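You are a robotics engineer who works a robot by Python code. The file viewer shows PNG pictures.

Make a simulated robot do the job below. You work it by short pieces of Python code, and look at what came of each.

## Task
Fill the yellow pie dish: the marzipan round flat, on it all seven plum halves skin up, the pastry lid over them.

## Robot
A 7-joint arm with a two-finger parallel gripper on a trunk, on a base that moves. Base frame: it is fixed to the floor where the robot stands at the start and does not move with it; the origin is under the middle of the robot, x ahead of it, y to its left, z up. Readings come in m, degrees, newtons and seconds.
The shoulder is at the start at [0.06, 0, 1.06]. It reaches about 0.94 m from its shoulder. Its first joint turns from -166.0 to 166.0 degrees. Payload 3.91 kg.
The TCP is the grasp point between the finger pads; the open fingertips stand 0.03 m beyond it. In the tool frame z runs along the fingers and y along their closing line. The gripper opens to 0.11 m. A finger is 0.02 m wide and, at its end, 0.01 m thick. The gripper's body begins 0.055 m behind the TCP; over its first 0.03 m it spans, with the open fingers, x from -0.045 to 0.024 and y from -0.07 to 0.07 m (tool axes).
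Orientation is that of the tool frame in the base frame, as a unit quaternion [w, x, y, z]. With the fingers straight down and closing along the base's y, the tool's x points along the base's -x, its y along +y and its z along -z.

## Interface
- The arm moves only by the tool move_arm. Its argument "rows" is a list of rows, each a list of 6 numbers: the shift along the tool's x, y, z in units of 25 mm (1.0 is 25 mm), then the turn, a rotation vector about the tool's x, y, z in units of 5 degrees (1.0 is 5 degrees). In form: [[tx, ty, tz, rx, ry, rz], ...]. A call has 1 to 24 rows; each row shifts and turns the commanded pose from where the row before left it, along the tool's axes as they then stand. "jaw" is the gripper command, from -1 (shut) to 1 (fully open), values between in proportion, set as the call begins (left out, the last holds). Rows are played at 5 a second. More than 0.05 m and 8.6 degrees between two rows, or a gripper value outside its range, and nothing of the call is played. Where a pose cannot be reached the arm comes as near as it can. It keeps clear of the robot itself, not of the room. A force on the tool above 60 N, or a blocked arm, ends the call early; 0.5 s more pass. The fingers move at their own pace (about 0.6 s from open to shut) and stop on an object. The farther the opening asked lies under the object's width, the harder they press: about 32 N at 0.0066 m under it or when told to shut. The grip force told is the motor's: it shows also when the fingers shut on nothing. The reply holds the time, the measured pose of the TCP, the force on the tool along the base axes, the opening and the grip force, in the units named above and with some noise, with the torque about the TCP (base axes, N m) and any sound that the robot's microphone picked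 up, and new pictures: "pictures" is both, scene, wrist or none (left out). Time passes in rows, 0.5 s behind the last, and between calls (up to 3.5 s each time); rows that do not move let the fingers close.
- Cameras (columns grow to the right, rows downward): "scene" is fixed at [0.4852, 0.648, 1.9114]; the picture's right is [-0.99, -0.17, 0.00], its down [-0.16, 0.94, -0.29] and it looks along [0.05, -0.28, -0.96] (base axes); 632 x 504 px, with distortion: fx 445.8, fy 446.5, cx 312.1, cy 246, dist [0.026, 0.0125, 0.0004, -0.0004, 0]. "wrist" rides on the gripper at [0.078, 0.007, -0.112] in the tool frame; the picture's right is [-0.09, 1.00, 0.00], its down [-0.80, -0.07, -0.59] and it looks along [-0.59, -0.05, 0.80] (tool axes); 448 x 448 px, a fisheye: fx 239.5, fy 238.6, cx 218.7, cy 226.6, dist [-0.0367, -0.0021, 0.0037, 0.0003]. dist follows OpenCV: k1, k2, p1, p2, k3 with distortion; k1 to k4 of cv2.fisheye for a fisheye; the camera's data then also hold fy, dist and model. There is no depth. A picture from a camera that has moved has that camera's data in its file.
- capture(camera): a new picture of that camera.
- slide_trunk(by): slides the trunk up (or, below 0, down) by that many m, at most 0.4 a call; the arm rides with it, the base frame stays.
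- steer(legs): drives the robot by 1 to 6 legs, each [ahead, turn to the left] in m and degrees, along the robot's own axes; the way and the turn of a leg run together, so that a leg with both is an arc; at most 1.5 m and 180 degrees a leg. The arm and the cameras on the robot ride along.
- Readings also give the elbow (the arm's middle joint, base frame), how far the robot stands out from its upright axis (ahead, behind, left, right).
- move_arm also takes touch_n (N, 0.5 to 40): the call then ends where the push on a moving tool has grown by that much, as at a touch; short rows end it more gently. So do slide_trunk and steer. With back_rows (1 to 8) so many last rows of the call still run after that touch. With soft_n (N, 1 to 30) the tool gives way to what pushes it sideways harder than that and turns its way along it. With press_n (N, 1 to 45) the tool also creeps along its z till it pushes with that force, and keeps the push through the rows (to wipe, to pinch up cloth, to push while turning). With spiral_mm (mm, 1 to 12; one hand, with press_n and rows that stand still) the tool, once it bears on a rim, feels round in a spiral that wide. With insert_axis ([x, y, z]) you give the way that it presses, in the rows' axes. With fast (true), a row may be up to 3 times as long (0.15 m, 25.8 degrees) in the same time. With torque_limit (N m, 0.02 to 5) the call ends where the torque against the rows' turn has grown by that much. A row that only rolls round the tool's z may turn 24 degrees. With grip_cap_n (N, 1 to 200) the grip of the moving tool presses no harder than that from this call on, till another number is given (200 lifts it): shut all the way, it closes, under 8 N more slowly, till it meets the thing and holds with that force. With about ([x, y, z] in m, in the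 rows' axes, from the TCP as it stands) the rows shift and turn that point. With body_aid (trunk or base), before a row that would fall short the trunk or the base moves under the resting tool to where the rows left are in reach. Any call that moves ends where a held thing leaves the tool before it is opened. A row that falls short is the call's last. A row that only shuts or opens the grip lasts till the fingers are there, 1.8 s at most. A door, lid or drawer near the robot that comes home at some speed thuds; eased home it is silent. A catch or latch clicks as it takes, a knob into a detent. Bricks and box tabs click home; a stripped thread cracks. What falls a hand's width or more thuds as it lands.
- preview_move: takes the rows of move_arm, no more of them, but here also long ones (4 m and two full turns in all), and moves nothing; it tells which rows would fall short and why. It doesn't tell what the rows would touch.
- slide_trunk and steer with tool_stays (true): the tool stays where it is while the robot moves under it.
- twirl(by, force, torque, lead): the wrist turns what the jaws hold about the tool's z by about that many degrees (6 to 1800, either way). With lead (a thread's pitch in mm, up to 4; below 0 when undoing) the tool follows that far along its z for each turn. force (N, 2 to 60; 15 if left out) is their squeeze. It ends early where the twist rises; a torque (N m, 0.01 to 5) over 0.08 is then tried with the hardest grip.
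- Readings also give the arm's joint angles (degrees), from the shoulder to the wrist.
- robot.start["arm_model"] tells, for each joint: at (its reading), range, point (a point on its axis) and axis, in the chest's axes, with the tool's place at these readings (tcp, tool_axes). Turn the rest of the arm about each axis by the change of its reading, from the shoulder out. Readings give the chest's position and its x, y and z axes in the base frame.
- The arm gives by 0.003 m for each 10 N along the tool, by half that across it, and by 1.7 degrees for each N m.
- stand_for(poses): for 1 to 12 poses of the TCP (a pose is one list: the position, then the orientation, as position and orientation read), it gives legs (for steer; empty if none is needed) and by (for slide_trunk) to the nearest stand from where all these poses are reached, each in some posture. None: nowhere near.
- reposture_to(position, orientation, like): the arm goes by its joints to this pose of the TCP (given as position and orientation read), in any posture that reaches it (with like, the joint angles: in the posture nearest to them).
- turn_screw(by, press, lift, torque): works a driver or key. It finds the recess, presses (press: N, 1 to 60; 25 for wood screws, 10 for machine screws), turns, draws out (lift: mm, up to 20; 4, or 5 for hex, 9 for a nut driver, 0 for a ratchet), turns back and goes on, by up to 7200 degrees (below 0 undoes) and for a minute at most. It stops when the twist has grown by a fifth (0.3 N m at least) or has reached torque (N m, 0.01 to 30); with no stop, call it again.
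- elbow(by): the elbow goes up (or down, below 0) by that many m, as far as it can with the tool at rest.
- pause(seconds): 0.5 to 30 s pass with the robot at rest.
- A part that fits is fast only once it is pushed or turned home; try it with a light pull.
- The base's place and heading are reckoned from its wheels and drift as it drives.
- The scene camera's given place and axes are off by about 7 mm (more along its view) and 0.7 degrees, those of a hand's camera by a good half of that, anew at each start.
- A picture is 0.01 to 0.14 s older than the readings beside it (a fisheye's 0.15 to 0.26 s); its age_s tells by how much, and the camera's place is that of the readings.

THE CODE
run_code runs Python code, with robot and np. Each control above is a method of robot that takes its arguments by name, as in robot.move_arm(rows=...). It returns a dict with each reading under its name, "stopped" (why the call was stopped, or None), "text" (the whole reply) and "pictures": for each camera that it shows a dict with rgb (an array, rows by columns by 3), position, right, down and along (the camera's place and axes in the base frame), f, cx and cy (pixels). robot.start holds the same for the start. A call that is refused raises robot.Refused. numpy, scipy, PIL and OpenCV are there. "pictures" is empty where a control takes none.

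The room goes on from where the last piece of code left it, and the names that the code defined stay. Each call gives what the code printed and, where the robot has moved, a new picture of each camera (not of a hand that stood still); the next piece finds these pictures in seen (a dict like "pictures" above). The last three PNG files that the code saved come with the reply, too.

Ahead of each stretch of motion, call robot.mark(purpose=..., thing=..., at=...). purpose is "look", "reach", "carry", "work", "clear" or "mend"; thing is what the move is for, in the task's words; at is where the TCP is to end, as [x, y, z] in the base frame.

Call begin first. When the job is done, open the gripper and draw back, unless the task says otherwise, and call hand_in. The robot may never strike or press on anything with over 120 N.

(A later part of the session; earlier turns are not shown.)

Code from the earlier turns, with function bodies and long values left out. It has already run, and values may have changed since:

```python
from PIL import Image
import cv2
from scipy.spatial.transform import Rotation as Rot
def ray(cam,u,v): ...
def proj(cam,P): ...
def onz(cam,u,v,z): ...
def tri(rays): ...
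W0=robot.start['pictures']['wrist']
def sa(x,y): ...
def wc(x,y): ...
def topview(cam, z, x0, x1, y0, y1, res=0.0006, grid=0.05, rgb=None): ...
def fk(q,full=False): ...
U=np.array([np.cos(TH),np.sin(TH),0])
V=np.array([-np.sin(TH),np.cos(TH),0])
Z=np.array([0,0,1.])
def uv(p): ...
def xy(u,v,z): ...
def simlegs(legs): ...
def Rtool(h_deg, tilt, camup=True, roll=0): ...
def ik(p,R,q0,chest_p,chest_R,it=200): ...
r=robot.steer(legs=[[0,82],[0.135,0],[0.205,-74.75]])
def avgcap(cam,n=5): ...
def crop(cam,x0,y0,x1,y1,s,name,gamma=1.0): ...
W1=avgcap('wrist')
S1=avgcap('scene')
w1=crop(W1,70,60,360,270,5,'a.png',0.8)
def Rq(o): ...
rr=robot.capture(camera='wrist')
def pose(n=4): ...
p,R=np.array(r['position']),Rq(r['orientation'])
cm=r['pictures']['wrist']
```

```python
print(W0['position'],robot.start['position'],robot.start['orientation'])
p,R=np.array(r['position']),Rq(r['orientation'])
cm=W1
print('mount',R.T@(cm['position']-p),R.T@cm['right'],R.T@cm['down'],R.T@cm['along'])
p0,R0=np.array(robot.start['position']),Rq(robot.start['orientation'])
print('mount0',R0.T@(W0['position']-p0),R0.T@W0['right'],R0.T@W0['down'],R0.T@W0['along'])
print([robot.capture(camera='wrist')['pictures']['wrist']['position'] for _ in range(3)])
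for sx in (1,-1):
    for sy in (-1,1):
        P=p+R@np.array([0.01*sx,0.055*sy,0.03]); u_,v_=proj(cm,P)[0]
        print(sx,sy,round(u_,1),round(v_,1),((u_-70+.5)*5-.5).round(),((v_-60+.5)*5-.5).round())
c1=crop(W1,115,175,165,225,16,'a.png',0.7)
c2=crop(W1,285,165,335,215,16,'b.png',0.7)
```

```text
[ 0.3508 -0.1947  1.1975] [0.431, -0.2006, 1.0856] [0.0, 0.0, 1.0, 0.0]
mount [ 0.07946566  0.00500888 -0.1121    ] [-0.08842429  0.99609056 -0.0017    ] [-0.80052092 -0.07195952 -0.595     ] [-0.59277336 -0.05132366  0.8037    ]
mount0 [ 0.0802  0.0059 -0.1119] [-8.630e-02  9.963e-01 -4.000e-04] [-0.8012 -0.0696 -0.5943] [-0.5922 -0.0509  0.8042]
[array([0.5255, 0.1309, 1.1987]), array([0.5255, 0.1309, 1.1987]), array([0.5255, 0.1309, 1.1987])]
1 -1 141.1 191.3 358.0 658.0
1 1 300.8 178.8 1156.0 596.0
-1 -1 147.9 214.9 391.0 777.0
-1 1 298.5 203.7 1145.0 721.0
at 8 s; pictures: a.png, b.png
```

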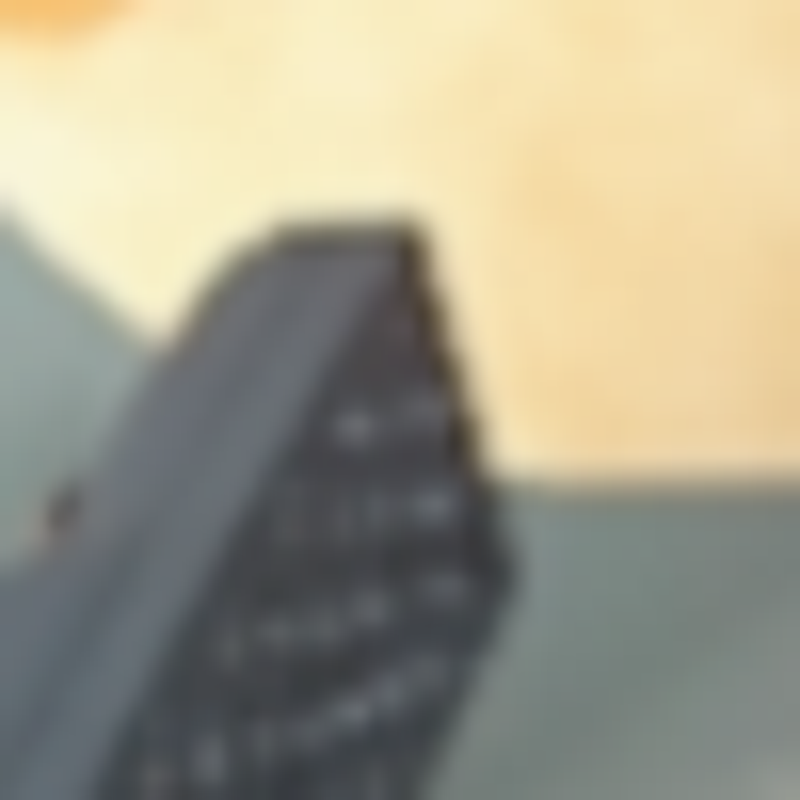

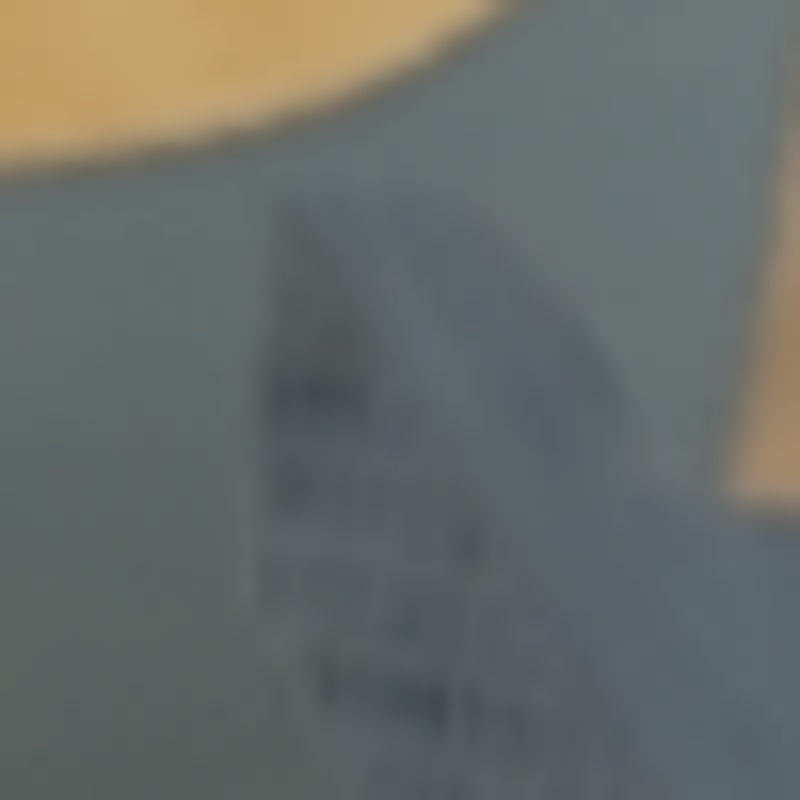

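```python
from scipy.spatial.transform import Slerp
ST={'p':np.array(r['position']),'R':Rq(r['orientation']),'r':r}
def J(w): return float(np.clip(w/0.11*2-1,-1,1))
def upd(r):
    ST['r']=r; ST['p']=np.array(r['position']); ST['R']=Rq(r['orientation'])
def short(r):
    print('t',r['time_s'],'p',r['position'],'F',r['contact_force'],'T',r['wrist_torque'],'w',r['grip_width'],'gf',r['gripper_force'],'q',r['joint angles'],'stop',r['stopped'])
    known=('time_s','position','orientation','contact_force','wrist_torque','grip_width','gripper_force','joint angles','elbow','trunk travel','robot x','stands out','chest ')
    for l in r['text'].split('\n'):
        if not l.startswith(known): print('   >',l)
def dense(wps,blend=0.04,p0=None,R0=None):
    # polyline through waypoints (p,R) with rounded corners
    P=[ST['p'] if p0 is None else p0]+[np.array(w[0],float) for w in wps]; Rs=[ST['R'] if R0 is None else R0]+[w[1] for w in wps]
    sl=Slerp(np.arange(len(P)),Rot.from_matrix(Rs))
    def at(s):
        i=min(int(s),len(P)-2); return P[i]+(s-i)*(P[i+1]-P[i])
    ss=np.linspace(0,len(P)-1,200*(len(P)-1)+1); pts=np.array([at(s) for s in ss])
    for i in range(1,len(P)-1):
        la=np.linalg.norm(P[i]-P[i-1]);lb=np.linalg.norm(P[i+1]-P[i])
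        if min(la,lb)<1e-4: continue
        b=min(blend,0.5*la,0.5*lb); fa=b/la;fb=b/lb
        A=at(i-fa);B=at(i+fb)
        for k,s in enumerate(ss):
            if i-fa<=s<=i+fb:
                t=0.5*(s-(i-fa))/fa if s<=i else 0.5+0.5*(s-i)/fb
                pts[k]=(1-t)**2*A+2*t*(1-t)*P[i]+t*t*B
    return pts,sl(ss)
def sample(pts,rots,step=0.04,astep=7.5,ease=True):
    dl=np.linalg.norm(np.diff(pts,axis=0),axis=1)/step
    da=np.degrees((rots[:-1].inv()*rots[1:]).magnitude())/astep
    c=np.r_[0,np.cumsum(np.maximum(dl,da))]; T=c[-1]
    if ease and T>2:
        n=int(np.ceil(T+1)); w=np.ones(n); w[0]=w[-1]=0.5
    else:
        n=max(1,int(np.ceil(T))); w=np.ones(n)
    s=np.r_[0,np.cumsum(w)]/w.sum()*T
    c=c+np.arange(len(c))*1e-9; s[-1]=c[-1]
    f=np.interp(s,c,np.arange(len(c)))
    Ps=np.stack([np.interp(f,np.arange(len(c)),pts[:,k]) for k in range(3)],1)
    Rs=Slerp(np.arange(len(c)),rots)(f).as_matrix()
    return Ps,Rs
def torows(Ps,Rs):
    rows=[]
    for i in range(len(Ps)-1):
        t=Rs[i].T@(Ps[i+1]-Ps[i])/0.025; a=np.degrees(Rot.from_matrix(Rs[i].T@Rs[i+1]).as_rotvec())/5
        rows.append([float(x) for x in np.r_[t,a]])
    return rows
def plan(wps,step=0.04,astep=7.5,blend=0.04,ease=True):
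    return torows(*sample(*dense(wps,blend),step,astep,ease))
def play(rows,jaw=None,pictures='none',**kw):
    n=len(rows); k=int(np.ceil(n/24)); sz=int(np.ceil(n/k))
    for i in range(0,n,sz):
        a=dict(rows=rows[i:i+sz],pictures=pictures if i+sz>=n else 'none',**kw)
        if jaw is not None and i==0:a['jaw']=jaw
        r=robot.move_arm(**a); upd(r)
        if r['stopped']: break
    short(r); return r
def go(wps,jaw=None,step=0.04,astep=7.5,blend=0.04,ease=True,still=0,pictures='none',**kw):
    return play(plan(wps,step,astep,blend,ease)+[[0]*6]*still,jaw,pictures,**kw)
def prev(wps,**kw):
    rows=plan(wps,**kw); print(len(rows),'rows')
    if len(rows)>24: rows=plan(wps,step=0.1,astep=20)
    print(robot.preview_move(rows=rows)['text'])
p5=onz(W1,*w1(951,511),0.812); print(p5)
Rd=Rtool(8,0,False)
tgt=np.r_[p5[:2],0.915]
robot.mark(purpose='reach',thing='plum half on the marzipan round',at=[float(p5[0]),float(p5[1]),0.843])
r=go([(tgt,Rd)],jaw=J(0.07))
W2=avgcap('wrist',3); w2=crop(W2,0,0,448,300,3,'a.png',0.8)
```

```text
[0.66596379 0.21370265 0.812     ]
t 9.8 p [0.6644, 0.212, 0.9149] F [-0.9, 0.2, 0.4] T [0.0, 0.0, 0.0] w 0.0702 gf 0.1 q [12.4, 29.4, -6.1, 113.0, 5.0, 37.8, -20.0] stop None
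   > joints allow a turn about the tool's z of: [240.0, -210.0]
at 10 s; pictures: scene, wrist, a.png
```

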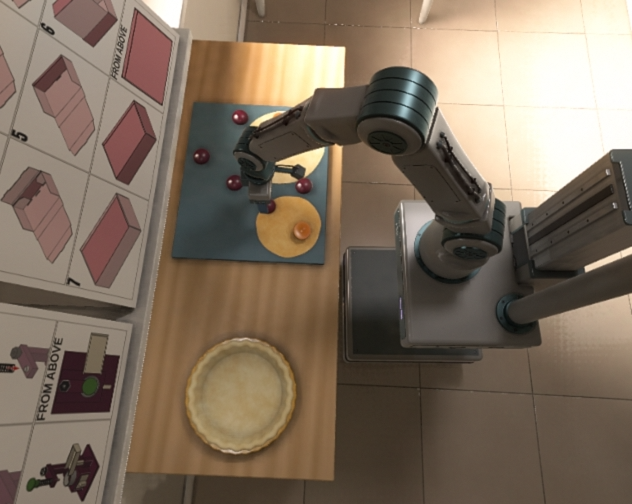

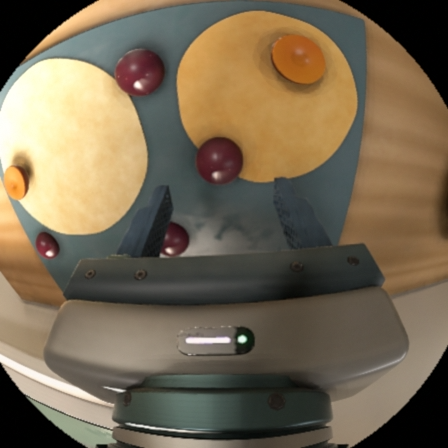

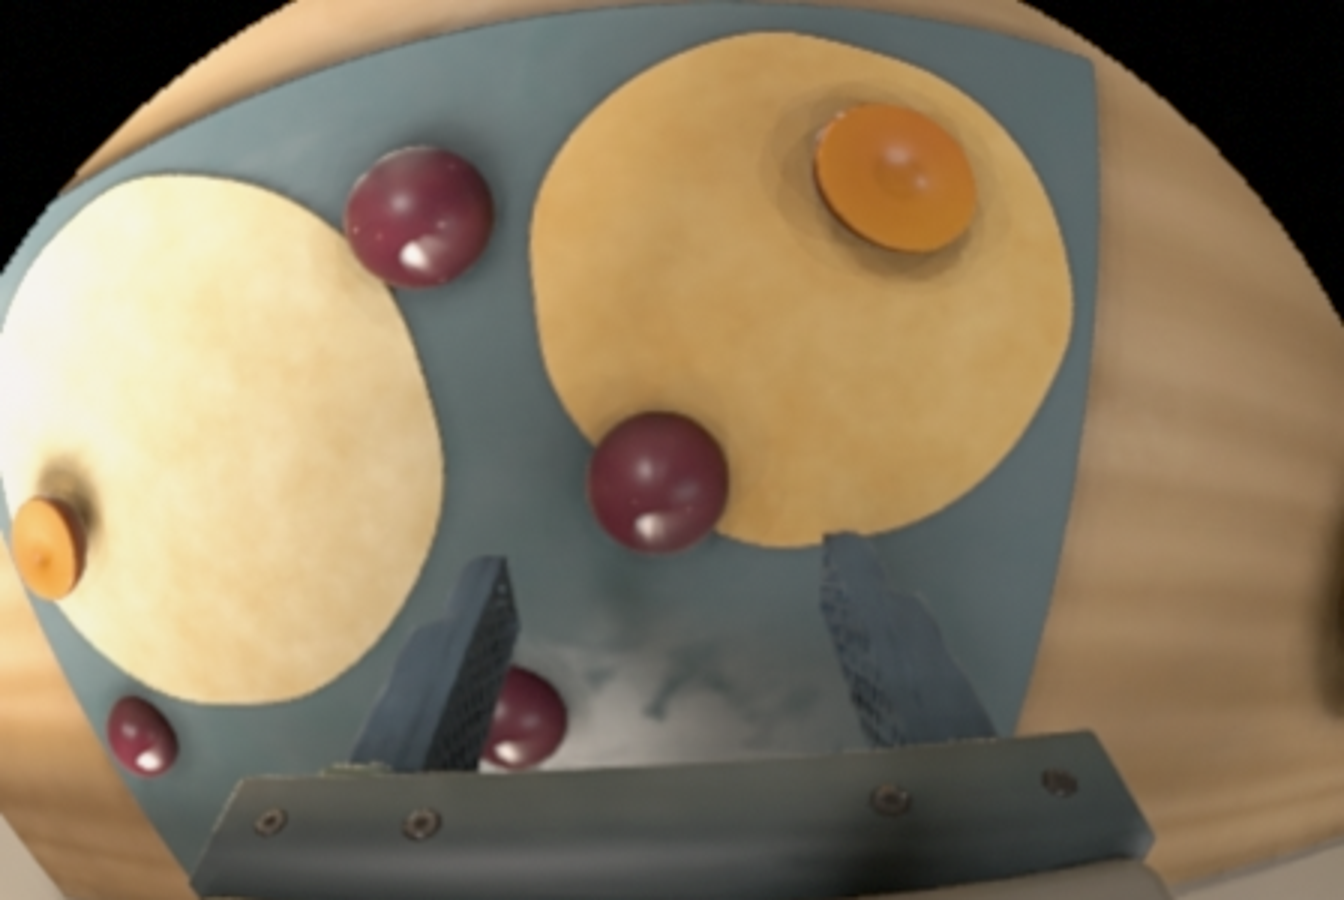

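```python
from scipy.optimize import least_squares
from scipy.ndimage import map_coordinates, gaussian_filter1d
MR=np.stack([[-0.0863,0.9963,-0.0004],[-0.8012,-0.0696,-0.5943],[-0.5922,-0.0509,0.8042]],1); MP=np.array([0.0798,0.0055,-0.112])
def toolof(cam):
    Rc=np.stack([cam['right'],cam['down'],cam['along']],1); R=Rot.from_matrix(Rc@np.linalg.inv(MR)).as_matrix()
    return cam['position']-R@MP,R
def fixcam(cam,d):
    # d: mount shift (tool axes) and turn (rad, tool axes)
    p,R=toolof(cam); c=dict(cam); E=R@Rot.from_rotvec(d[3:6]).as_matrix()@R.T
    c['position']=cam['position']+R@d[:3]
    for k in('right','down','along'): c[k]=E@cam[k]
    return c
def rays(cam,px):
    px=np.asarray(px,float)
    if cam['model']=='fisheye':
        xd=(px[:,0]-cam['cx'])/cam['f']; yd=(px[:,1]-cam['cy'])/cam['fy']; td=np.hypot(xd,yd);k=cam['dist'];t=td.copy()
        for _ in range(8): t-=(t*(1+k[0]*t**2+k[1]*t**4+k[2]*t**6+k[3]*t**8)-td)/(1+3*k[0]*t**2+5*k[1]*t**4+7*k[2]*t**6+9*k[3]*t**8)
        c=np.stack([np.sin(t)*xd/td,np.sin(t)*yd/td,np.cos(t)],1)
    else:
        K=np.array([[cam['f'],0,cam['cx']],[0,cam['fy'],cam['cy']],[0,0,1.]])
        n=cv2.undistortPoints(px[:,None,:],K,np.array(cam['dist']))[:,0]; c=np.c_[n,np.ones(len(n))]
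    d=c@np.stack([cam['right'],cam['down'],cam['along']]); return d/np.linalg.norm(d,axis=1)[:,None]
def plane(cam,px,z):
    d=rays(cam,px); return cam['position']+d*((z-cam['position'][2])/d[:,2])[:,None]
def outline(cam,c,r0,r1,z,n=90,score=None,mincon=15):
    im=cam['rgb'].astype(float); sc=im.mean(2) if score is None else score(im)
    out=[]
    for a in np.linspace(0,2*np.pi,n,endpoint=False):
        rs=np.linspace(r0,r1,120); P=np.stack([c[0]+rs*np.cos(a),c[1]+rs*np.sin(a),np.full(120,z)],1); px=proj(cam,P)
        if cam['model']=='fisheye' and (np.hypot(px[:,0]-cam['cx'],px[:,1]-cam['cy']).max()>240 or px.min()<1): continue
        v=gaussian_filter1d(map_coordinates(sc,[px[:,1],px[:,0]],order=3,prefilter=False,mode='nearest'),2); g=-np.gradient(v); i=np.argmax(g)
        if 4<i<115 and v[max(i-12,0)]-v[min(i+12,119)]>mincon: out.append(px[i])
    return np.array(out)
z0=0.805
cM=np.array([0.604,0.263]);cL=np.array([0.662,0.03])
OL={}
for nm,cam in(('W1',W1),('W2',W2)):
    for sn,c,r0,r1 in(('M',cM,0.073,0.102),('L',cL,0.10,0.13)):
        px=outline(cam,c,r0,r1,z0); P=plane(cam,px,z0)
        ok=np.ones(len(P),bool)
        for q in ([0.668,0.214],[0.58,0.138],[0.688,-0.05]): ok&=np.hypot(P[:,0]-q[0],P[:,1]-q[1])>0.04
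        if nm=='W1': ok&=~((px[:,0]<150)&(px[:,1]>183))
        if nm=='W2': ok&=~((px[:,0]>270)&(px[:,0]<295)&(px[:,1]>170))
        OL[nm,sn]=px[ok]
def four(a,n=7): return np.stack([np.ones_like(a)]+[f(k*a) for k in range(1,n+1) for f in(np.cos,np.sin)],1)
FP=np.array([[.01,-.055,.03],[-.01,-.055,.03],[.01,.055,.03],[-.01,.055,.03]]);FPX=np.array([[140.9,187.9],[147.1,210.4],[301.5,176.7],[300.4,202.6]])
def res(x,dbg=False):
    d=x[:6];z=x[6];out=[]
    for sn,c in(('M',cM),('L',cL)):
        P=np.vstack([plane(fixcam(cam,d),OL[nm,sn],z) for nm,cam in(('W1',W1),('W2',W2))])
        a=np.arctan2(P[:,1]-c[1],P[:,0]-c[0]);rr=np.hypot(P[:,0]-c[0],P[:,1]-c[1]);A=four(a)
        co=np.linalg.solve(A.T@A+1e-3*np.diag([0]+[1]*14),A.T@rr); out.append((rr-A@co)/0.001)
        if dbg:print(sn,'r',co[0].round(4),'c',(c+co[1:3]).round(4),'rms mm',np.std(out[-1]).round(2))
    p,R=toolof(W1); out.append((proj(fixcam(W1,d),p+FP@R.T)-FPX).ravel()/0.6)
    out.append(d[:3]/0.002);out.append(d[3:]/np.radians(0.3))
    return np.concatenate(out)
sol=least_squares(res,np.r_[np.zeros(6),z0],loss='soft_l1',x_scale=0.001);res(sol.x,True)
print(sol.x[:3].round(4),np.degrees(sol.x[3:6]).round(2),sol.x[6]); DW=sol.x[:6]; zs=sol.x[6]
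A=topview(fixcam(W1,DW),zs,0.47,0.85,-0.13,0.40,0.0005);B=topview(fixcam(W2,DW),zs,0.47,0.85,-0.13,0.40,0.0005)
Image.fromarray((A//2+B//2)).save('a.png');Image.fromarray(B).save('b.png')
```

```text
M r 0.0858 c [0.6011 0.2567] rms mm 0.3
L r 0.1123 c [0.6572 0.0285] rms mm 0.69
[-0.0037 -0.0018 -0.0002] [-0.15  0.37 -0.37] 0.8098522649269715
at 10 s; pictures: a.png, b.png
```

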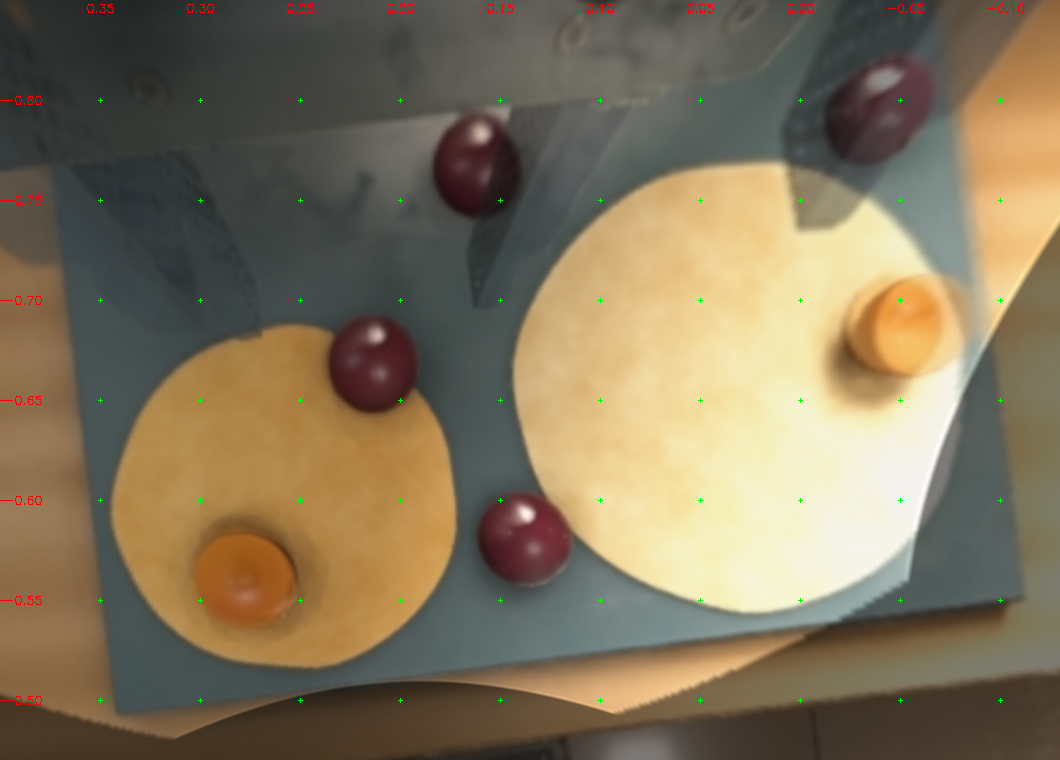

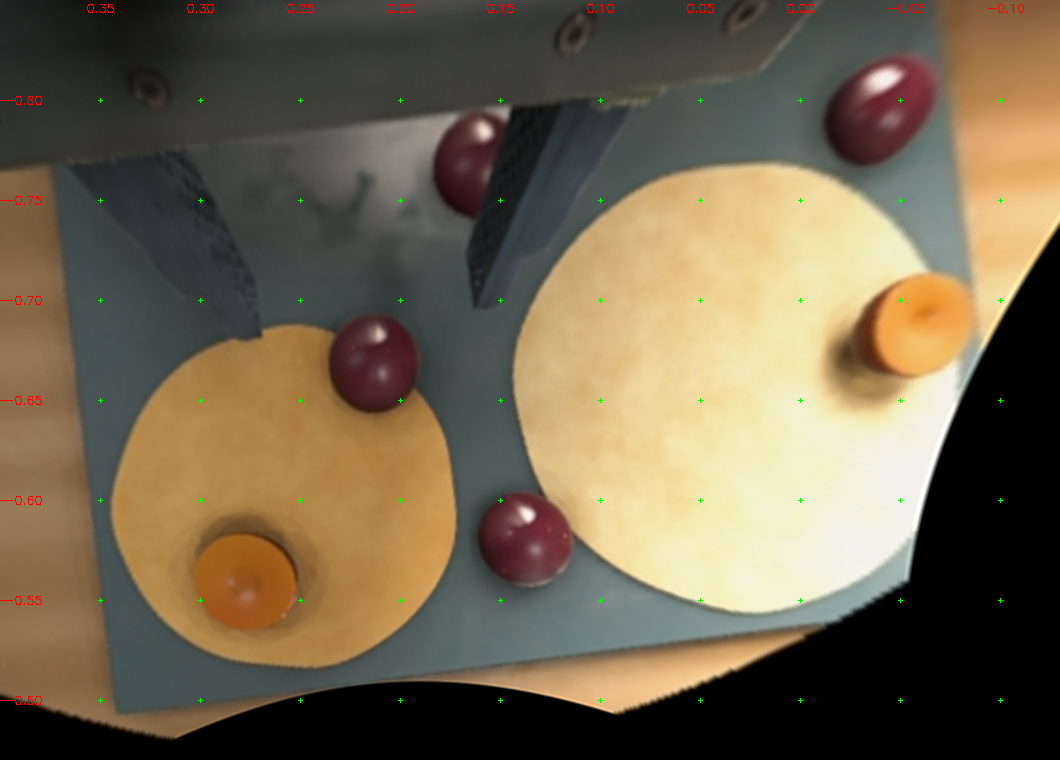

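```python
def FW(cam): return fixcam(cam,DW)
DIRS=np.stack([np.cos(np.linspace(0,2*np.pi,24,endpoint=False)),np.sin(np.linspace(0,2*np.pi,24,endpoint=False))],1)
_t,_a=np.meshgrid(np.linspace(0,np.pi/2,16),np.linspace(0,2*np.pi,64,endpoint=False))
HEMI=np.stack([np.cos(_t)*np.cos(_a),np.cos(_t)*np.sin(_a),np.sin(_t)],-1).reshape(-1,3)
def blob(cam,P,kind='plum',s=4):
    px=proj(cam,P)[0]; rad=np.linalg.norm(proj(cam,np.array(P)+0.023*cam['right'])[0]-px)*1.7+3
    x0,y0=max(int(px[0]-rad),0),max(int(px[1]-rad),0); im=cam['rgb'][y0:int(px[1]+rad)+1,x0:int(px[0]+rad)+1]
    im=cv2.resize(im,None,fx=s,fy=s,interpolation=cv2.INTER_CUBIC).astype(float);Rr,G,B=im[...,0],im[...,1],im[...,2]
    if kind=='plum': m=((Rr-G)/(Rr+G+1)>0.13)&((G-B)/(G+B+1)<0.13)
    else: m=((Rr-G)/(Rr+G+1)>0.17)
    m=cv2.morphologyEx(m.astype(np.uint8),cv2.MORPH_OPEN,np.ones((5,5),np.uint8))
    n,lab,st,ce=cv2.connectedComponentsWithStats(m)
    c=(px-[x0,y0])*s; i=1+np.argmax(st[1:,4]/(1+(np.linalg.norm(ce[1:]-c,axis=1)/(rad*s*0.3))**2))
    ys,xs=np.nonzero(lab==i); h=cv2.convexHull(np.stack([xs,ys],1).astype(np.int32))[:,0]
    return (h+.5)/s-.5+[x0,y0]
def fitplum(cams,P,z,kind='plum',hfix=None,rfix=None):
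    hs=[blob(c,np.r_[P[:2],z+(0.008 if kind=='plum' else 0.02)],kind) for c in cams]
    def model(x):
        r_=x[2] if rfix is None else rfix; h=x[3] if hfix is None else hfix
        return HEMI*[r_,r_,h]+[x[0],x[1],z] if kind=='plum' else HEMI*[r_,r_,-h]+[x[0],x[1],z+h]
    def f(x):
        M=model(x); return np.concatenate([(proj(c,M)@DIRS.T).max(0)-(h@DIRS.T).max(0) for c,h in zip(cams,hs)]+[[(x[2]-0.022)/0.005,(x[3]-0.022)/0.005]])
    s=least_squares(f,[P[0],P[1],0.022,0.022],x_scale=0.001,loss='soft_l1')
    return s.x,float(np.sqrt(np.mean(s.fun**2)))
F1,F2=FW(W1),FW(W2)
PL={}
for n,P,cams,z,kind in [('p5',[0.666,0.214],[F1,F2],0.810,'plum'),('p4',[0.581,0.138],[F1,F2],0.808,'plum'),('p3',[0.765,0.16],[F1],0.808,'plum'),('p2',[0.872,0.10],[F1],0.808,'plum'),('p1',[0.79,-0.033],[F2],0.808,'plum'),('oM',[0.56,0.274],[F1,F2],0.810,'cut'),('oL',[0.68,-0.04],[F1,F2],0.810,'cut')]:
    try:
        x,e=fitplum(cams,np.array(P),z,kind);PL[n]=x;print(n,x.round(4),round(e,2))
    except Exception as ex: print(n,ex)
print(tri([ray(F1,*w1(229,525)),ray(F2,*w2(43,548))]), tri([ray(F1,*w1(1178,258)),ray(F2,*w2(897,177))]))
print('corner',tri([ray(F1,*w1(1374,113)),ray(F2,*w2(1094,60))]))
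print(ST['p'],toolof(W2)[0])
```

```text
p5 [0.6676 0.2126 0.0217 0.0272] 0.44
p4 [0.5814 0.1382 0.0227 0.024 ] 0.43
p3 [0.7654 0.1621 0.0219 0.0224] 0.16
p2 [0.8736 0.1009 0.0225 0.0168] 0.36
p1 [ 0.792  -0.0359  0.0217  0.0221] 0.36
oM [0.5618 0.2717 0.025  0.0169] 0.64
oL [ 0.678  -0.034   0.0209  0.02  ] 1.18
(array([ 0.67904941, -0.03800495,  0.82751951]), [0.00048159860551478845, 0.0004815986055146458]) (array([0.56187682, 0.27175024, 0.82643143]), [4.027327100106719e-05, 4.027327100108451e-05])
corner (array([0.49118389, 0.34440097, 0.80636267]), [0.00043174713423628383, 0.00043174713423616424])
[0.6644 0.212  0.9149] [0.66475845 0.21462276 0.91284279]
at 10 s; pictures: none, as the robot has not moved
```

```python
def sync(cam):
    ST['p'],ST['R']=toolof(cam)
sync(W2)
g=np.r_[PL['p5'][:2]-0.0005*U[:2],0.849]
r=go([(g,Rd)],step=0.025)
rows=[[0,0,0.06,0,0,0]]*10+[[0,0,-0.1,0,0,0]]
r=robot.move_arm(rows=rows,touch_n=2.5,back_rows=1,pictures='none');upd(r);short(r)
W3=avgcap('wrist',2);print(toolof(W3)[0]);w3=crop(W3,100,80,350,280,5,'a.png',0.8)
```

```text
t 10.9 p [0.6679, 0.2108, 0.8517] F [1.0, -0.5, 0.0] T [0.03, -0.01, -0.02] w 0.0702 gf 0.2 q [13.6, 37.1, -4.8, 112.9, 5.9, 30.3, -21.4] stop None
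   > joints allow a turn about the tool's z of: [240.0, -210.0]
t 13.1 p [0.6671, 0.2108, 0.8478] F [0.5, 0.1, -1.0] T [0.01, 0.01, 0.0] w 0.0702 gf 0.1 q [13.7, 37.4, -4.7, 113.1, 5.9, 29.8, -21.5] stop None
   > joints allow a turn about the tool's z of: [240.0, -210.0]
   > a touch in row 5; it went on from row 11
[0.66814131 0.21218592 0.84759955]
at 13 s; pictures: scene, wrist, a.png
```

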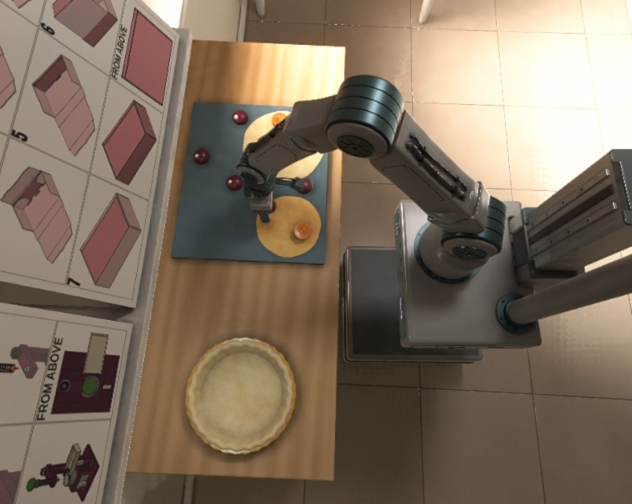

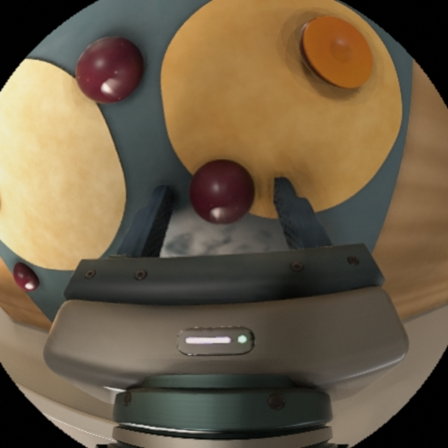

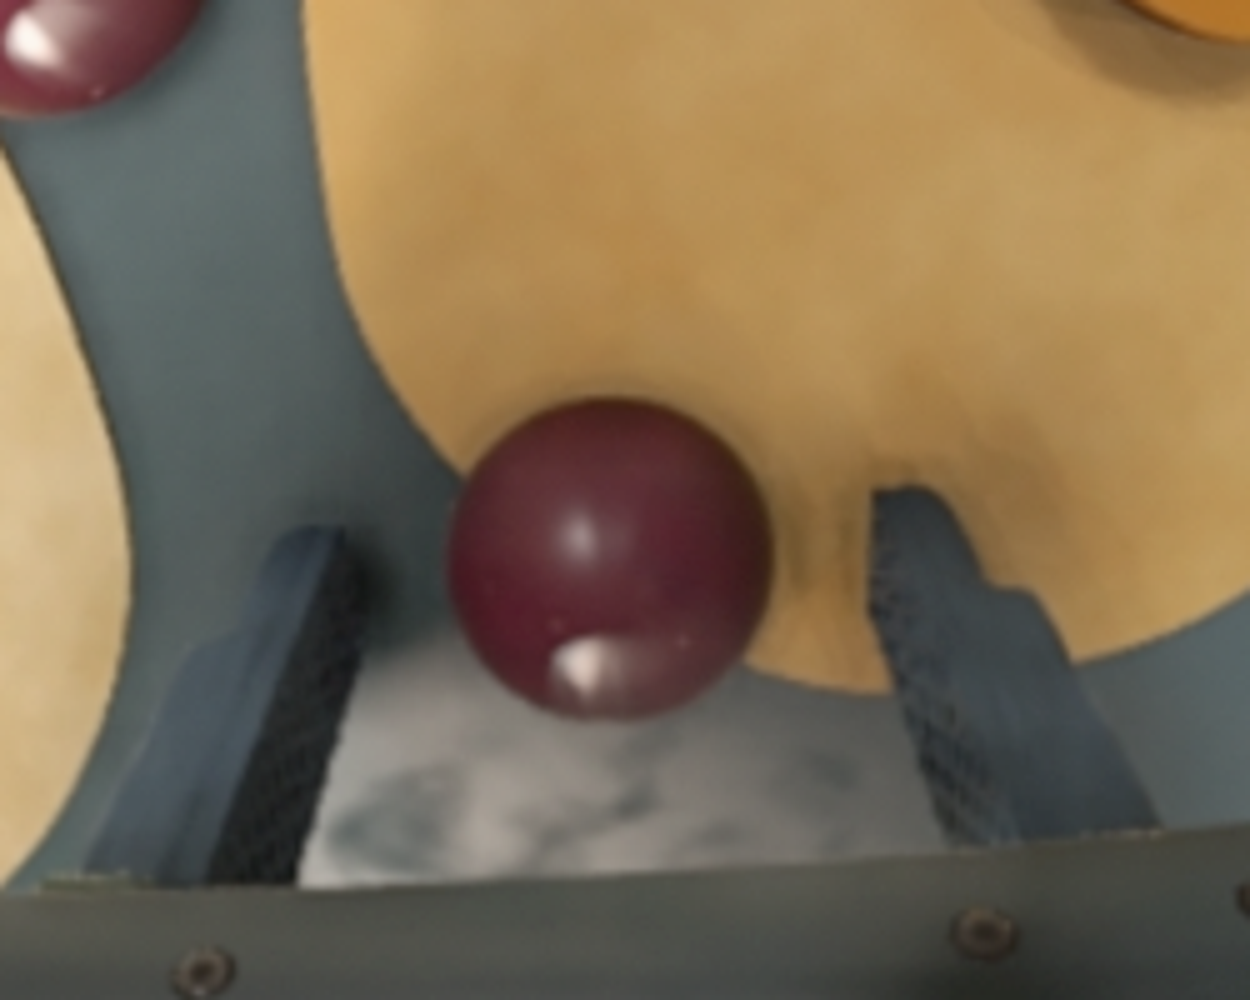

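```python
robot.mark(purpose='carry',thing='plum half off the marzipan round, onto the board',at=[float(v) for v in xy(0.785,0.145,0.843)])
r=robot.move_arm(rows=[[0]*6]*3,jaw=-1,grip_cap_n=5,pictures='none');upd(r);short(r)
W4=avgcap('wrist',2);w4=crop(W4,100,80,350,280,5,'a.png',0.8)
```

```text
t 15.6 p [0.6675, 0.2109, 0.8482] F [-0.3, 0.2, 0.7] T [0.01, 0.01, -0.01] w 0.0432 gf 4.1 q [13.6, 37.4, -4.8, 113.0, 5.9, 29.9, -21.4] stop None
   > mean force: [-0.07, -0.04, 0.06]
   > joints allow a turn about the tool's z of: [240.0, -210.0]
at 16 s; pictures: scene, wrist, a.png
```

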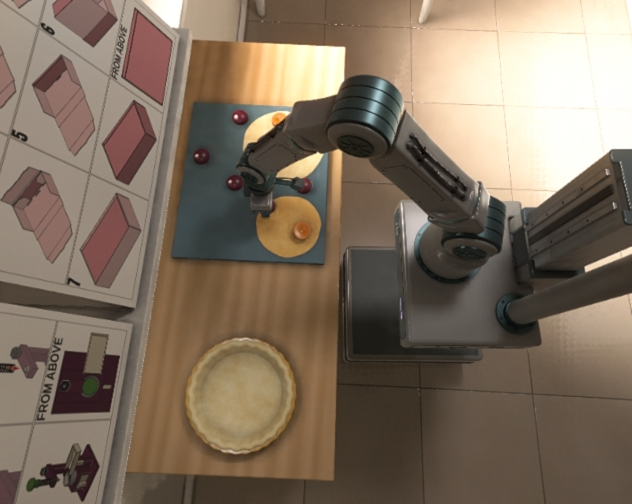

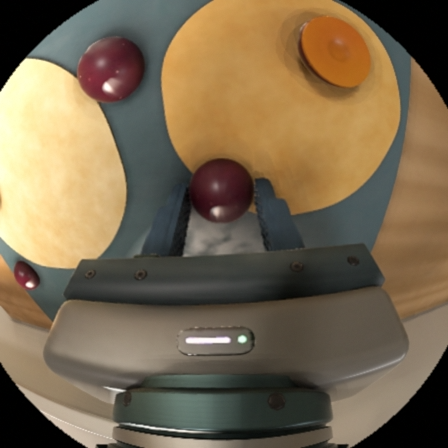

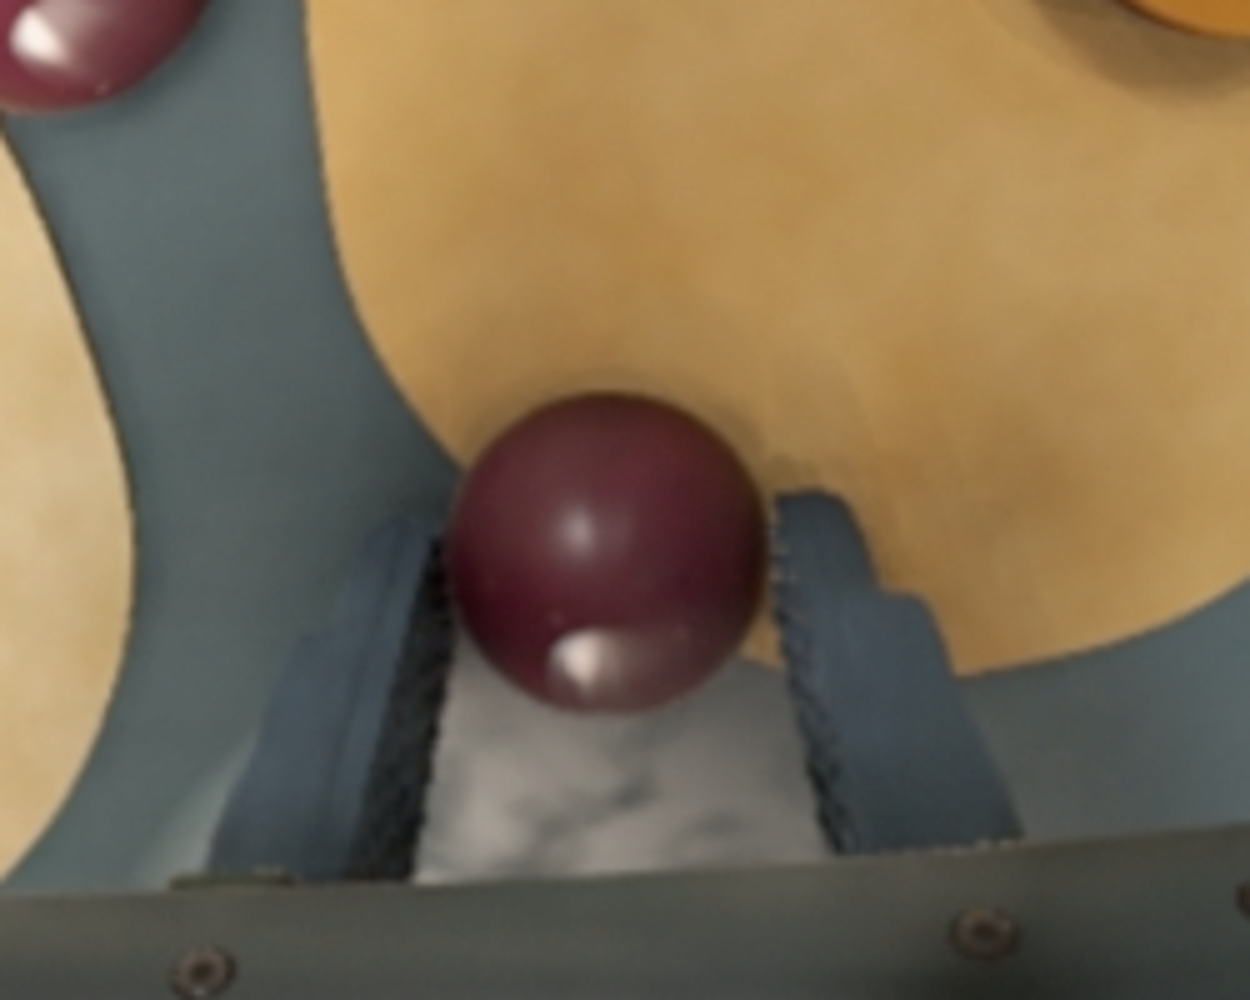

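```python
a=ST['p']; b=xy(0.785,0.145,0.850)
r=go([(a+0.03*Z,Rd),(b+0.028*Z,Rd),(b,Rd)],step=0.025,blend=0.02)
r=robot.move_arm(rows=[[0,0,0.06,0,0,0]]*9,touch_n=2,pictures='none');upd(r);short(r)
W5=avgcap('wrist',2);print(toolof(W5)[0]);w5=crop(W5,100,80,350,280,5,'a.png',0.8)
```

```text
t 17.4 p [0.7614, 0.2438, 0.8507] F [0.2, 0.3, -0.7] T [0.02, -0.03, -0.02] w 0.0432 gf 4.1 q [9.4, 46.1, -5.1, 93.3, 5.7, 40.9, -15.5] stop None
   > joints allow a turn about the tool's z of: [230.0, -200.0]
t 18.9 p [0.7615, 0.2436, 0.8448] F [0.4, 0.2, 0.5] T [0.01, 0.01, -0.03] w 0.0432 gf 3.9 q [9.4, 46.7, -5.0, 93.3, 5.7, 40.3, -15.5] stop stopped in row 5: the force on the tool changed by as much as was asked; the commanded pose now lies on the row's line, as far along as the tool got
   > joints allow a turn about the tool's z of: [230.0, -200.0]
   > stopped in row 5: the force on the tool changed by as much as was asked; the commanded pose now lies on the row's line, as far along as the tool got
[0.76211228 0.24289714 0.84576149]
at 19 s; pictures: scene, wrist, a.png
```

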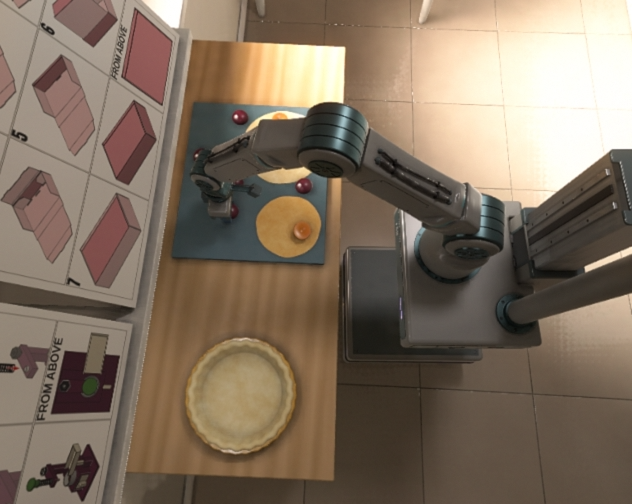

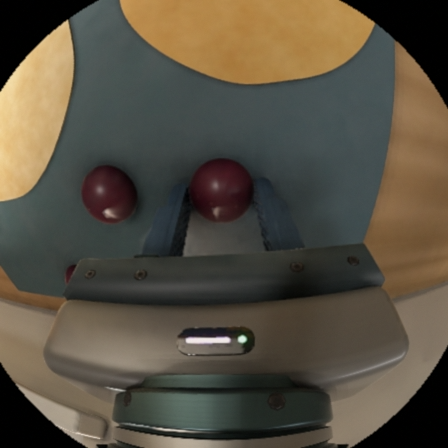

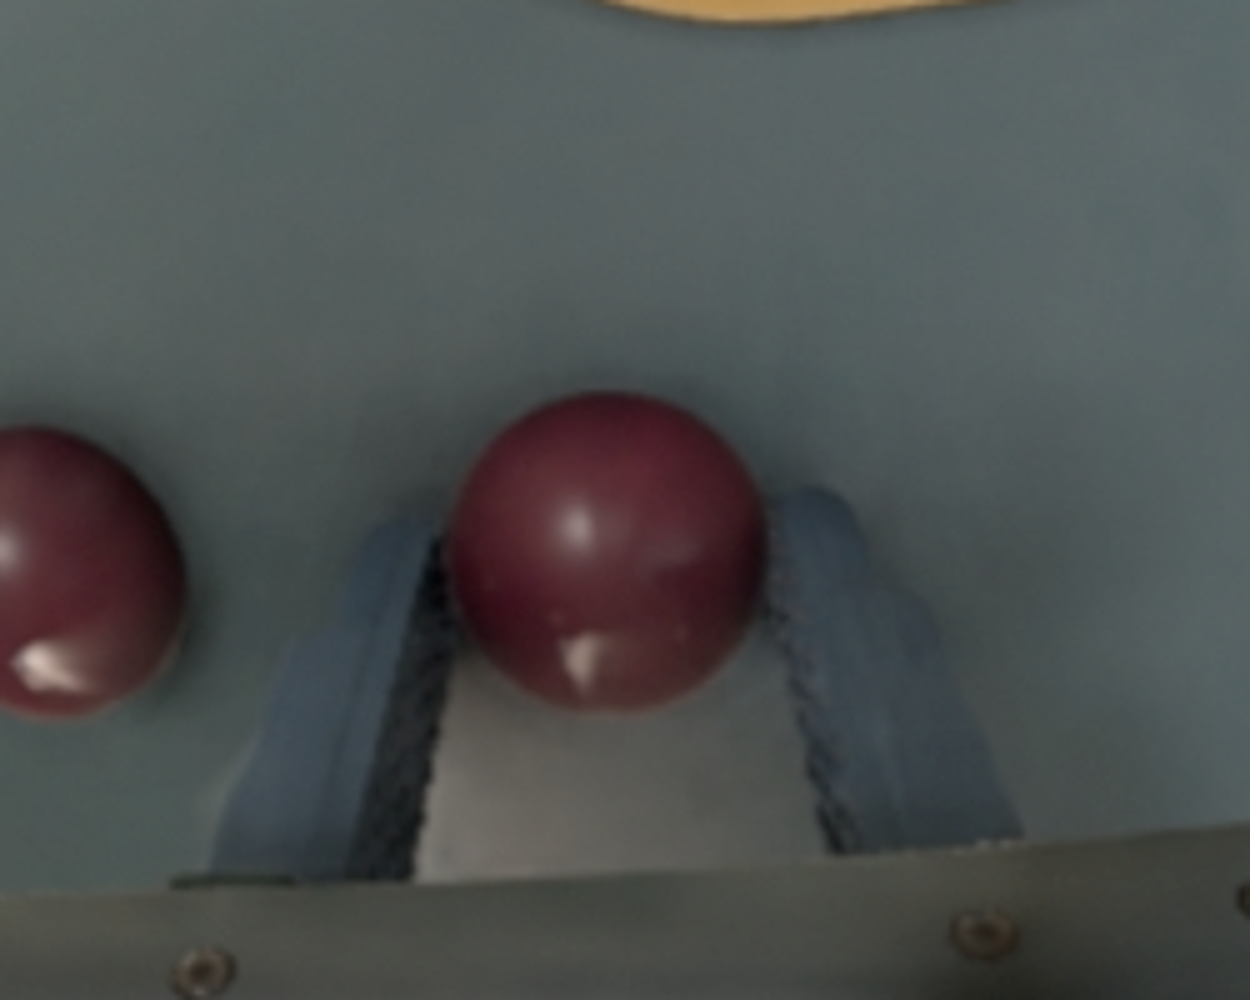

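```python
F3=FW(W4)
def rimpts(cam,c,z,r0=0.014,r1=0.032):
    sc=lambda im:400*(im[...,0]-im[...,1])/(im[...,0]+im[...,1]+1)
    return outline(cam,c,r0,r1,z,n=48,score=sc,mincon=8)
def fitrim(cams,c,z,pts=None):
    E=[rimpts(k,c,z) for k in cams] if pts is None else pts
    def f(x):
        n=np.array([x[3],x[4],1.]);n/=np.linalg.norm(n);o=[]
        for k,px in zip(cams,E):
            d=rays(k,px);t=((x[:3]-k['position'])@n)/(d@n);P=k['position']+d*t[:,None]-x[:3]
            a=np.arctan2(P[:,1],P[:,0]);o.append((np.linalg.norm(P,axis=1)-x[5]-x[6]*np.cos(2*a)-x[7]*np.sin(2*a))/0.0005)
        return np.concatenate(o+[x[3:5]/0.15,x[6:8]/0.002])
    s=least_squares(f,[c[0],c[1],z,0,0,0.022,0,0],x_scale=[.001]*3+[.05]*2+[.001]*3,loss='cauchy')
    return s.x,np.median(abs(s.fun)),E
x,e,E=fitrim([F1,F2,F3],[0.562,0.272],0.83);print(x.round(4),e)
x2,e,_=fitrim([F2,F3],[0.562,0.272],0.83);print(x2.round(4),e)
ims=[]
for k,px in zip([F1,F2,F3],E):
    c=px.mean(0);x0,y0=int(c[0]-50),max(0,int(c[1]-50));im=cv2.resize(k['rgb'][y0:y0+100,x0:x0+100],None,fx=5,fy=5,interpolation=cv2.INTER_CUBIC)
    for q in px: cv2.circle(im,(int((q[0]-x0+.5)*5),int((q[1]-y0+.5)*5)),1,(0,0,255),-1)
    ims.append(im)
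Image.fromarray(np.hstack(ims)).save('a.png')
```

```text
[ 5.621e-01  2.717e-01  8.258e-01 -2.460e-02 -4.600e-03  2.360e-02
 -4.000e-04  6.000e-04] 0.466998471189401
[ 5.615e-01  2.729e-01  8.222e-01  1.080e-02 -8.970e-02  2.370e-02
 -3.000e-04  1.000e-03] 0.2965040503034803
at 19 s; pictures: a.png
```

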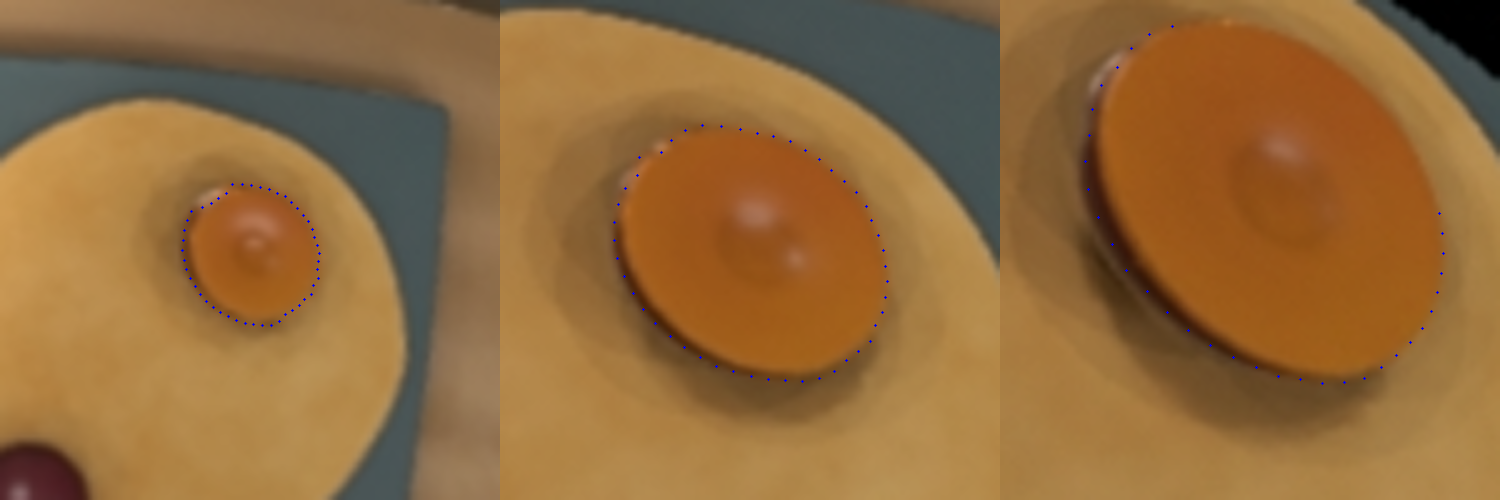

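```python
def rimpts(cam,c,z,r0=0.014,r1=0.032):
    return outline(cam,c,r0,r1,z,n=48,score=lambda im:im[...,0]-im[...,1],mincon=8)
for cams in([F1,F2,F3],[F2,F3],[F1,F2]):
    x,e,E=fitrim(cams,[0.562,0.272],0.83);print(np.array2string(x,precision=4,suppress_small=True),e)
x,e,E=fitrim([F1,F2],[0.679,-0.037],0.83);print('oL',np.array2string(x,precision=4,suppress_small=True),e)
np.set_printoptions(suppress=True,precision=4,linewidth=160)
# sheet plane from each view, with the outline known from the others
OL['W4','M']=outline(W4,cM,0.073,0.102,0.808)
P=plane(W4,OL['W4','M'],0.808);ok=(np.hypot(P[:,0]-0.668,P[:,1]-0.22)>0.055);OL['W4','M']=OL['W4','M'][ok]
for pair in([('W1',F1),('W2',F2)],[('W1',F1),('W4',F3)],[('W2',F2),('W4',F3)]):
    def f(x):
        P=np.vstack([plane(cam,OL[nm,'M'],x[0])+(i*np.r_[x[1:3],0]) for i,(nm,cam) in enumerate(pair)])
        a=np.arctan2(P[:,1]-cM[1],P[:,0]-cM[0]);rr=np.hypot(P[:,0]-cM[0],P[:,1]-cM[1]);A=four(a)
        return np.r_[(rr-A@np.linalg.lstsq(A,rr,rcond=None)[0])/0.0005,x[1:3]/0.001]
    s=least_squares(f,[0.81,0,0],x_scale=.001,loss='soft_l1');print([k[0] for k in pair],s.x)
cp=np.array(ST['r']['chest position']);cR=np.array(ST['r']['chest axes']).T;print(cp,cR)
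qn=np.array(ST['r']['joint angles']);pp,RR=fk(qn);print('fk',cp+cR@pp,ST['p'])
```

```text
[ 0.5618  0.2721  0.8266  0.0203  0.0118  0.0228 -0.0006  0.0009] 0.3729250918568193
[ 0.561   0.273   0.8234 -0.0545 -0.0714  0.0231 -0.0003  0.0009] 0.23834162619125182
[ 0.5617  0.2718  0.8279 -0.0389  0.0413  0.0228 -0.0006  0.0006] 0.27461691588914977
oL [ 0.6799 -0.0389  0.8268 -0.1541  0.0191  0.0232 -0.0002  0.0008] 0.4388733702958323
['W1', 'W2'] [ 0.8094 -0.0002 -0.0002]
['W1', 'W4'] [ 0.8117 -0.0012  0.0008]
['W2', 'W4'] [ 0.8145 -0.0006  0.0015]
[0.1463 0.2654 1.0602] [[ 0.9862 -0.1653  0.0001]
 [ 0.1653  0.9862  0.    ]
 [-0.0001  0.      1.    ]]
fk [0.7607 0.2427 0.8456] [0.7615 0.2436 0.8448]
at 19 s; pictures: none, as the robot has not moved
```

```python
ZB=0.812;ZS=0.815;ZT=0.797
def gpts(w):
    P=[[sx*.01,sy*y,0.03] for sx in(-1,1) for sy in(-1,1) for y in(w/2,w/2+.01)];N=['tip']*8
    for y in np.linspace(-.075,.075,7):
        for x,z in((-.045,-.055),(.024,-.055),(-.045,-.11),(.032,-.085),(.032,-.11)): P.append([x,y,z]);N.append('body')
    for y in(-.012,.022):
        for x,z in((.0876,-.105),(.10,-.1226),(.068,-.119)): P.append([x,y,z]);N.append('cam')
    return np.array(P),np.array(N)
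OBST={'p1':(0.792,-0.036),'p2':(0.8736,0.101),'p3':(0.7654,0.162),'p4':(0.5814,0.138),'p5':(0.7615,0.2436),'oM':(0.5618,0.272),'oL':(0.680,-0.039)}
DISH=np.array([0.635,0.69]);RIMZ=0.84;DFLOOR=0.81
def height(P,skip=()):
    u=P@U;v=P@V;h=np.where(u>0.485,ZT,0.)
    h=np.where((u>0.527)&(u<0.925)&(v>-0.18)&(v<0.283),ZS,h)
    d=np.hypot(P[:,0]-DISH[0],P[:,1]-DISH[1]);h=np.where(d<0.132,np.interp(d,[0.088,0.108],[DFLOOR,RIMZ]),h)
    for k,c in OBST.items():
        if k not in skip: h=np.where(np.hypot(P[:,0]-c[0],P[:,1]-c[1])<0.027,np.maximum(h,0.836),h)
    return np.where(u>0.955,2.,h)
def clearance(Ps,Rs,w=0.07,skip=()):
    G,N=gpts(w);best={}
    for i,(p,R) in enumerate(zip(Ps,Rs)):
        P=p+G@R.T;c=P[:,2]-height(P,skip)
        for n in('tip','body','cam'):
            m=c[N==n].min()
            if n not in best or m<best[n][0]:best[n]=(round(float(m),4),i)
    return best
def ikpath(Ps,Rs,q0=None):
    q=np.array(ST['r']['joint angles']) if q0 is None else q0;Q=[];em=0
    for p,R in zip(Ps,Rs):
        q,e=ik(p,R,q,cp,cR,60);Q.append(q);em=max(em,e)
    Q=np.array(Q);print('ik err',round(em,4),'min',Q.min(0).round(),'max',Q.max(0).round(),'end',Q[-1].round());return Q[-1]
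hM=-82.75
RgM=Rtool(hM,67,True);CM=np.array([0.5618,0.272,0.828])
pad=CM+0.0035*Z;gM=pad-0.023*RgM[:,2];preM=gM-0.045*RgM[:,2]+0.02*Z
w_in=[(ST['p']+0.05*Z,Rd),(preM+0.05*Z+0.03*U,Rtool(hM,50,True,15)),(preM,RgM)]
Ps,Rs=sample(*dense(w_in));print(len(Ps),clearance(Ps,Rs,skip=['p5']));q1=ikpath(Ps,Rs)
print('grasp',clearance([gM],[RgM],skip=['oM']))
Ct=RgM.T@(CM-gM);nt=RgM.T@(-Z);print(Ct,nt)
RrM=Rtool(hM,60,False);n2=RrM@nt;al=np.arccos(n2[2]);print('alpha',np.degrees(al))
Cr=xy(0.80,0.225,ZB+0.023*np.sin(al)+0.002);rM=Cr-RrM@Ct
print('release',clearance([rM],[RrM]))
for sg in(1,-1):
    w_fl=[(gM+0.06*Z,Rtool(hM,66,True,sg*10)),((gM+rM)/2+0.085*Z,Rtool(hM,63,True,sg*90)),(rM+0.06*Z,Rtool(hM,60,True,sg*170)),(rM+0.01*Z,RrM)]
    Ps,Rs=sample(*dense(w_fl,p0=gM,R0=RgM));print(sg,len(Ps),clearance(Ps,Rs,0.046,skip=['oM']));ikpath(Ps,Rs,q1)
prev(w_in)
```

```text
18 {'tip': (-0.0002, 0), 'body': (0.0611, 17), 'cam': (0.135, 0)}
ik err 0.0 min [-39.  34. -14.  93. -51.  40. -17.] max [  9.  47.  -5. 122.   6.  66. -15.] end [-39.  47. -13. 122. -51.  66. -16.]
grasp {'tip': (0.0046, 0), 'body': (0.0236, 0), 'cam': (0.1471, 0)}
[-0.0032 -0.      0.0244] [-0.9205  0.      0.3907]
alpha 53.0
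release {'tip': (0.0031, 0), 'body': (0.0515, 0), 'cam': (0.0195, 0)}
1 27 {'tip': (0.0046, 0), 'body': (0.0236, 0), 'cam': (0.0295, 26)}
ik err 0.0 min [-44.  44. -46.  83. -55.  58. -11.] max [-36.  72. -15. 125. -15.  61. 118.] end [-43.  72. -46.  83. -15.  58. 118.]
-1 27 {'tip': (0.0046, 0), 'body': (0.0236, 0), 'cam': (0.0295, 26)}
ik err 0.1889 min [ -36.   42.  -15.   83.  -90.   59. -172.] max [ 15.  71.  50. 125. -55. 108. -11.] end [  12.   71.   45.   83.  -90.  103. -172.]
17 rows
every row is in reach
at 19 s; pictures: scene, wrist
```

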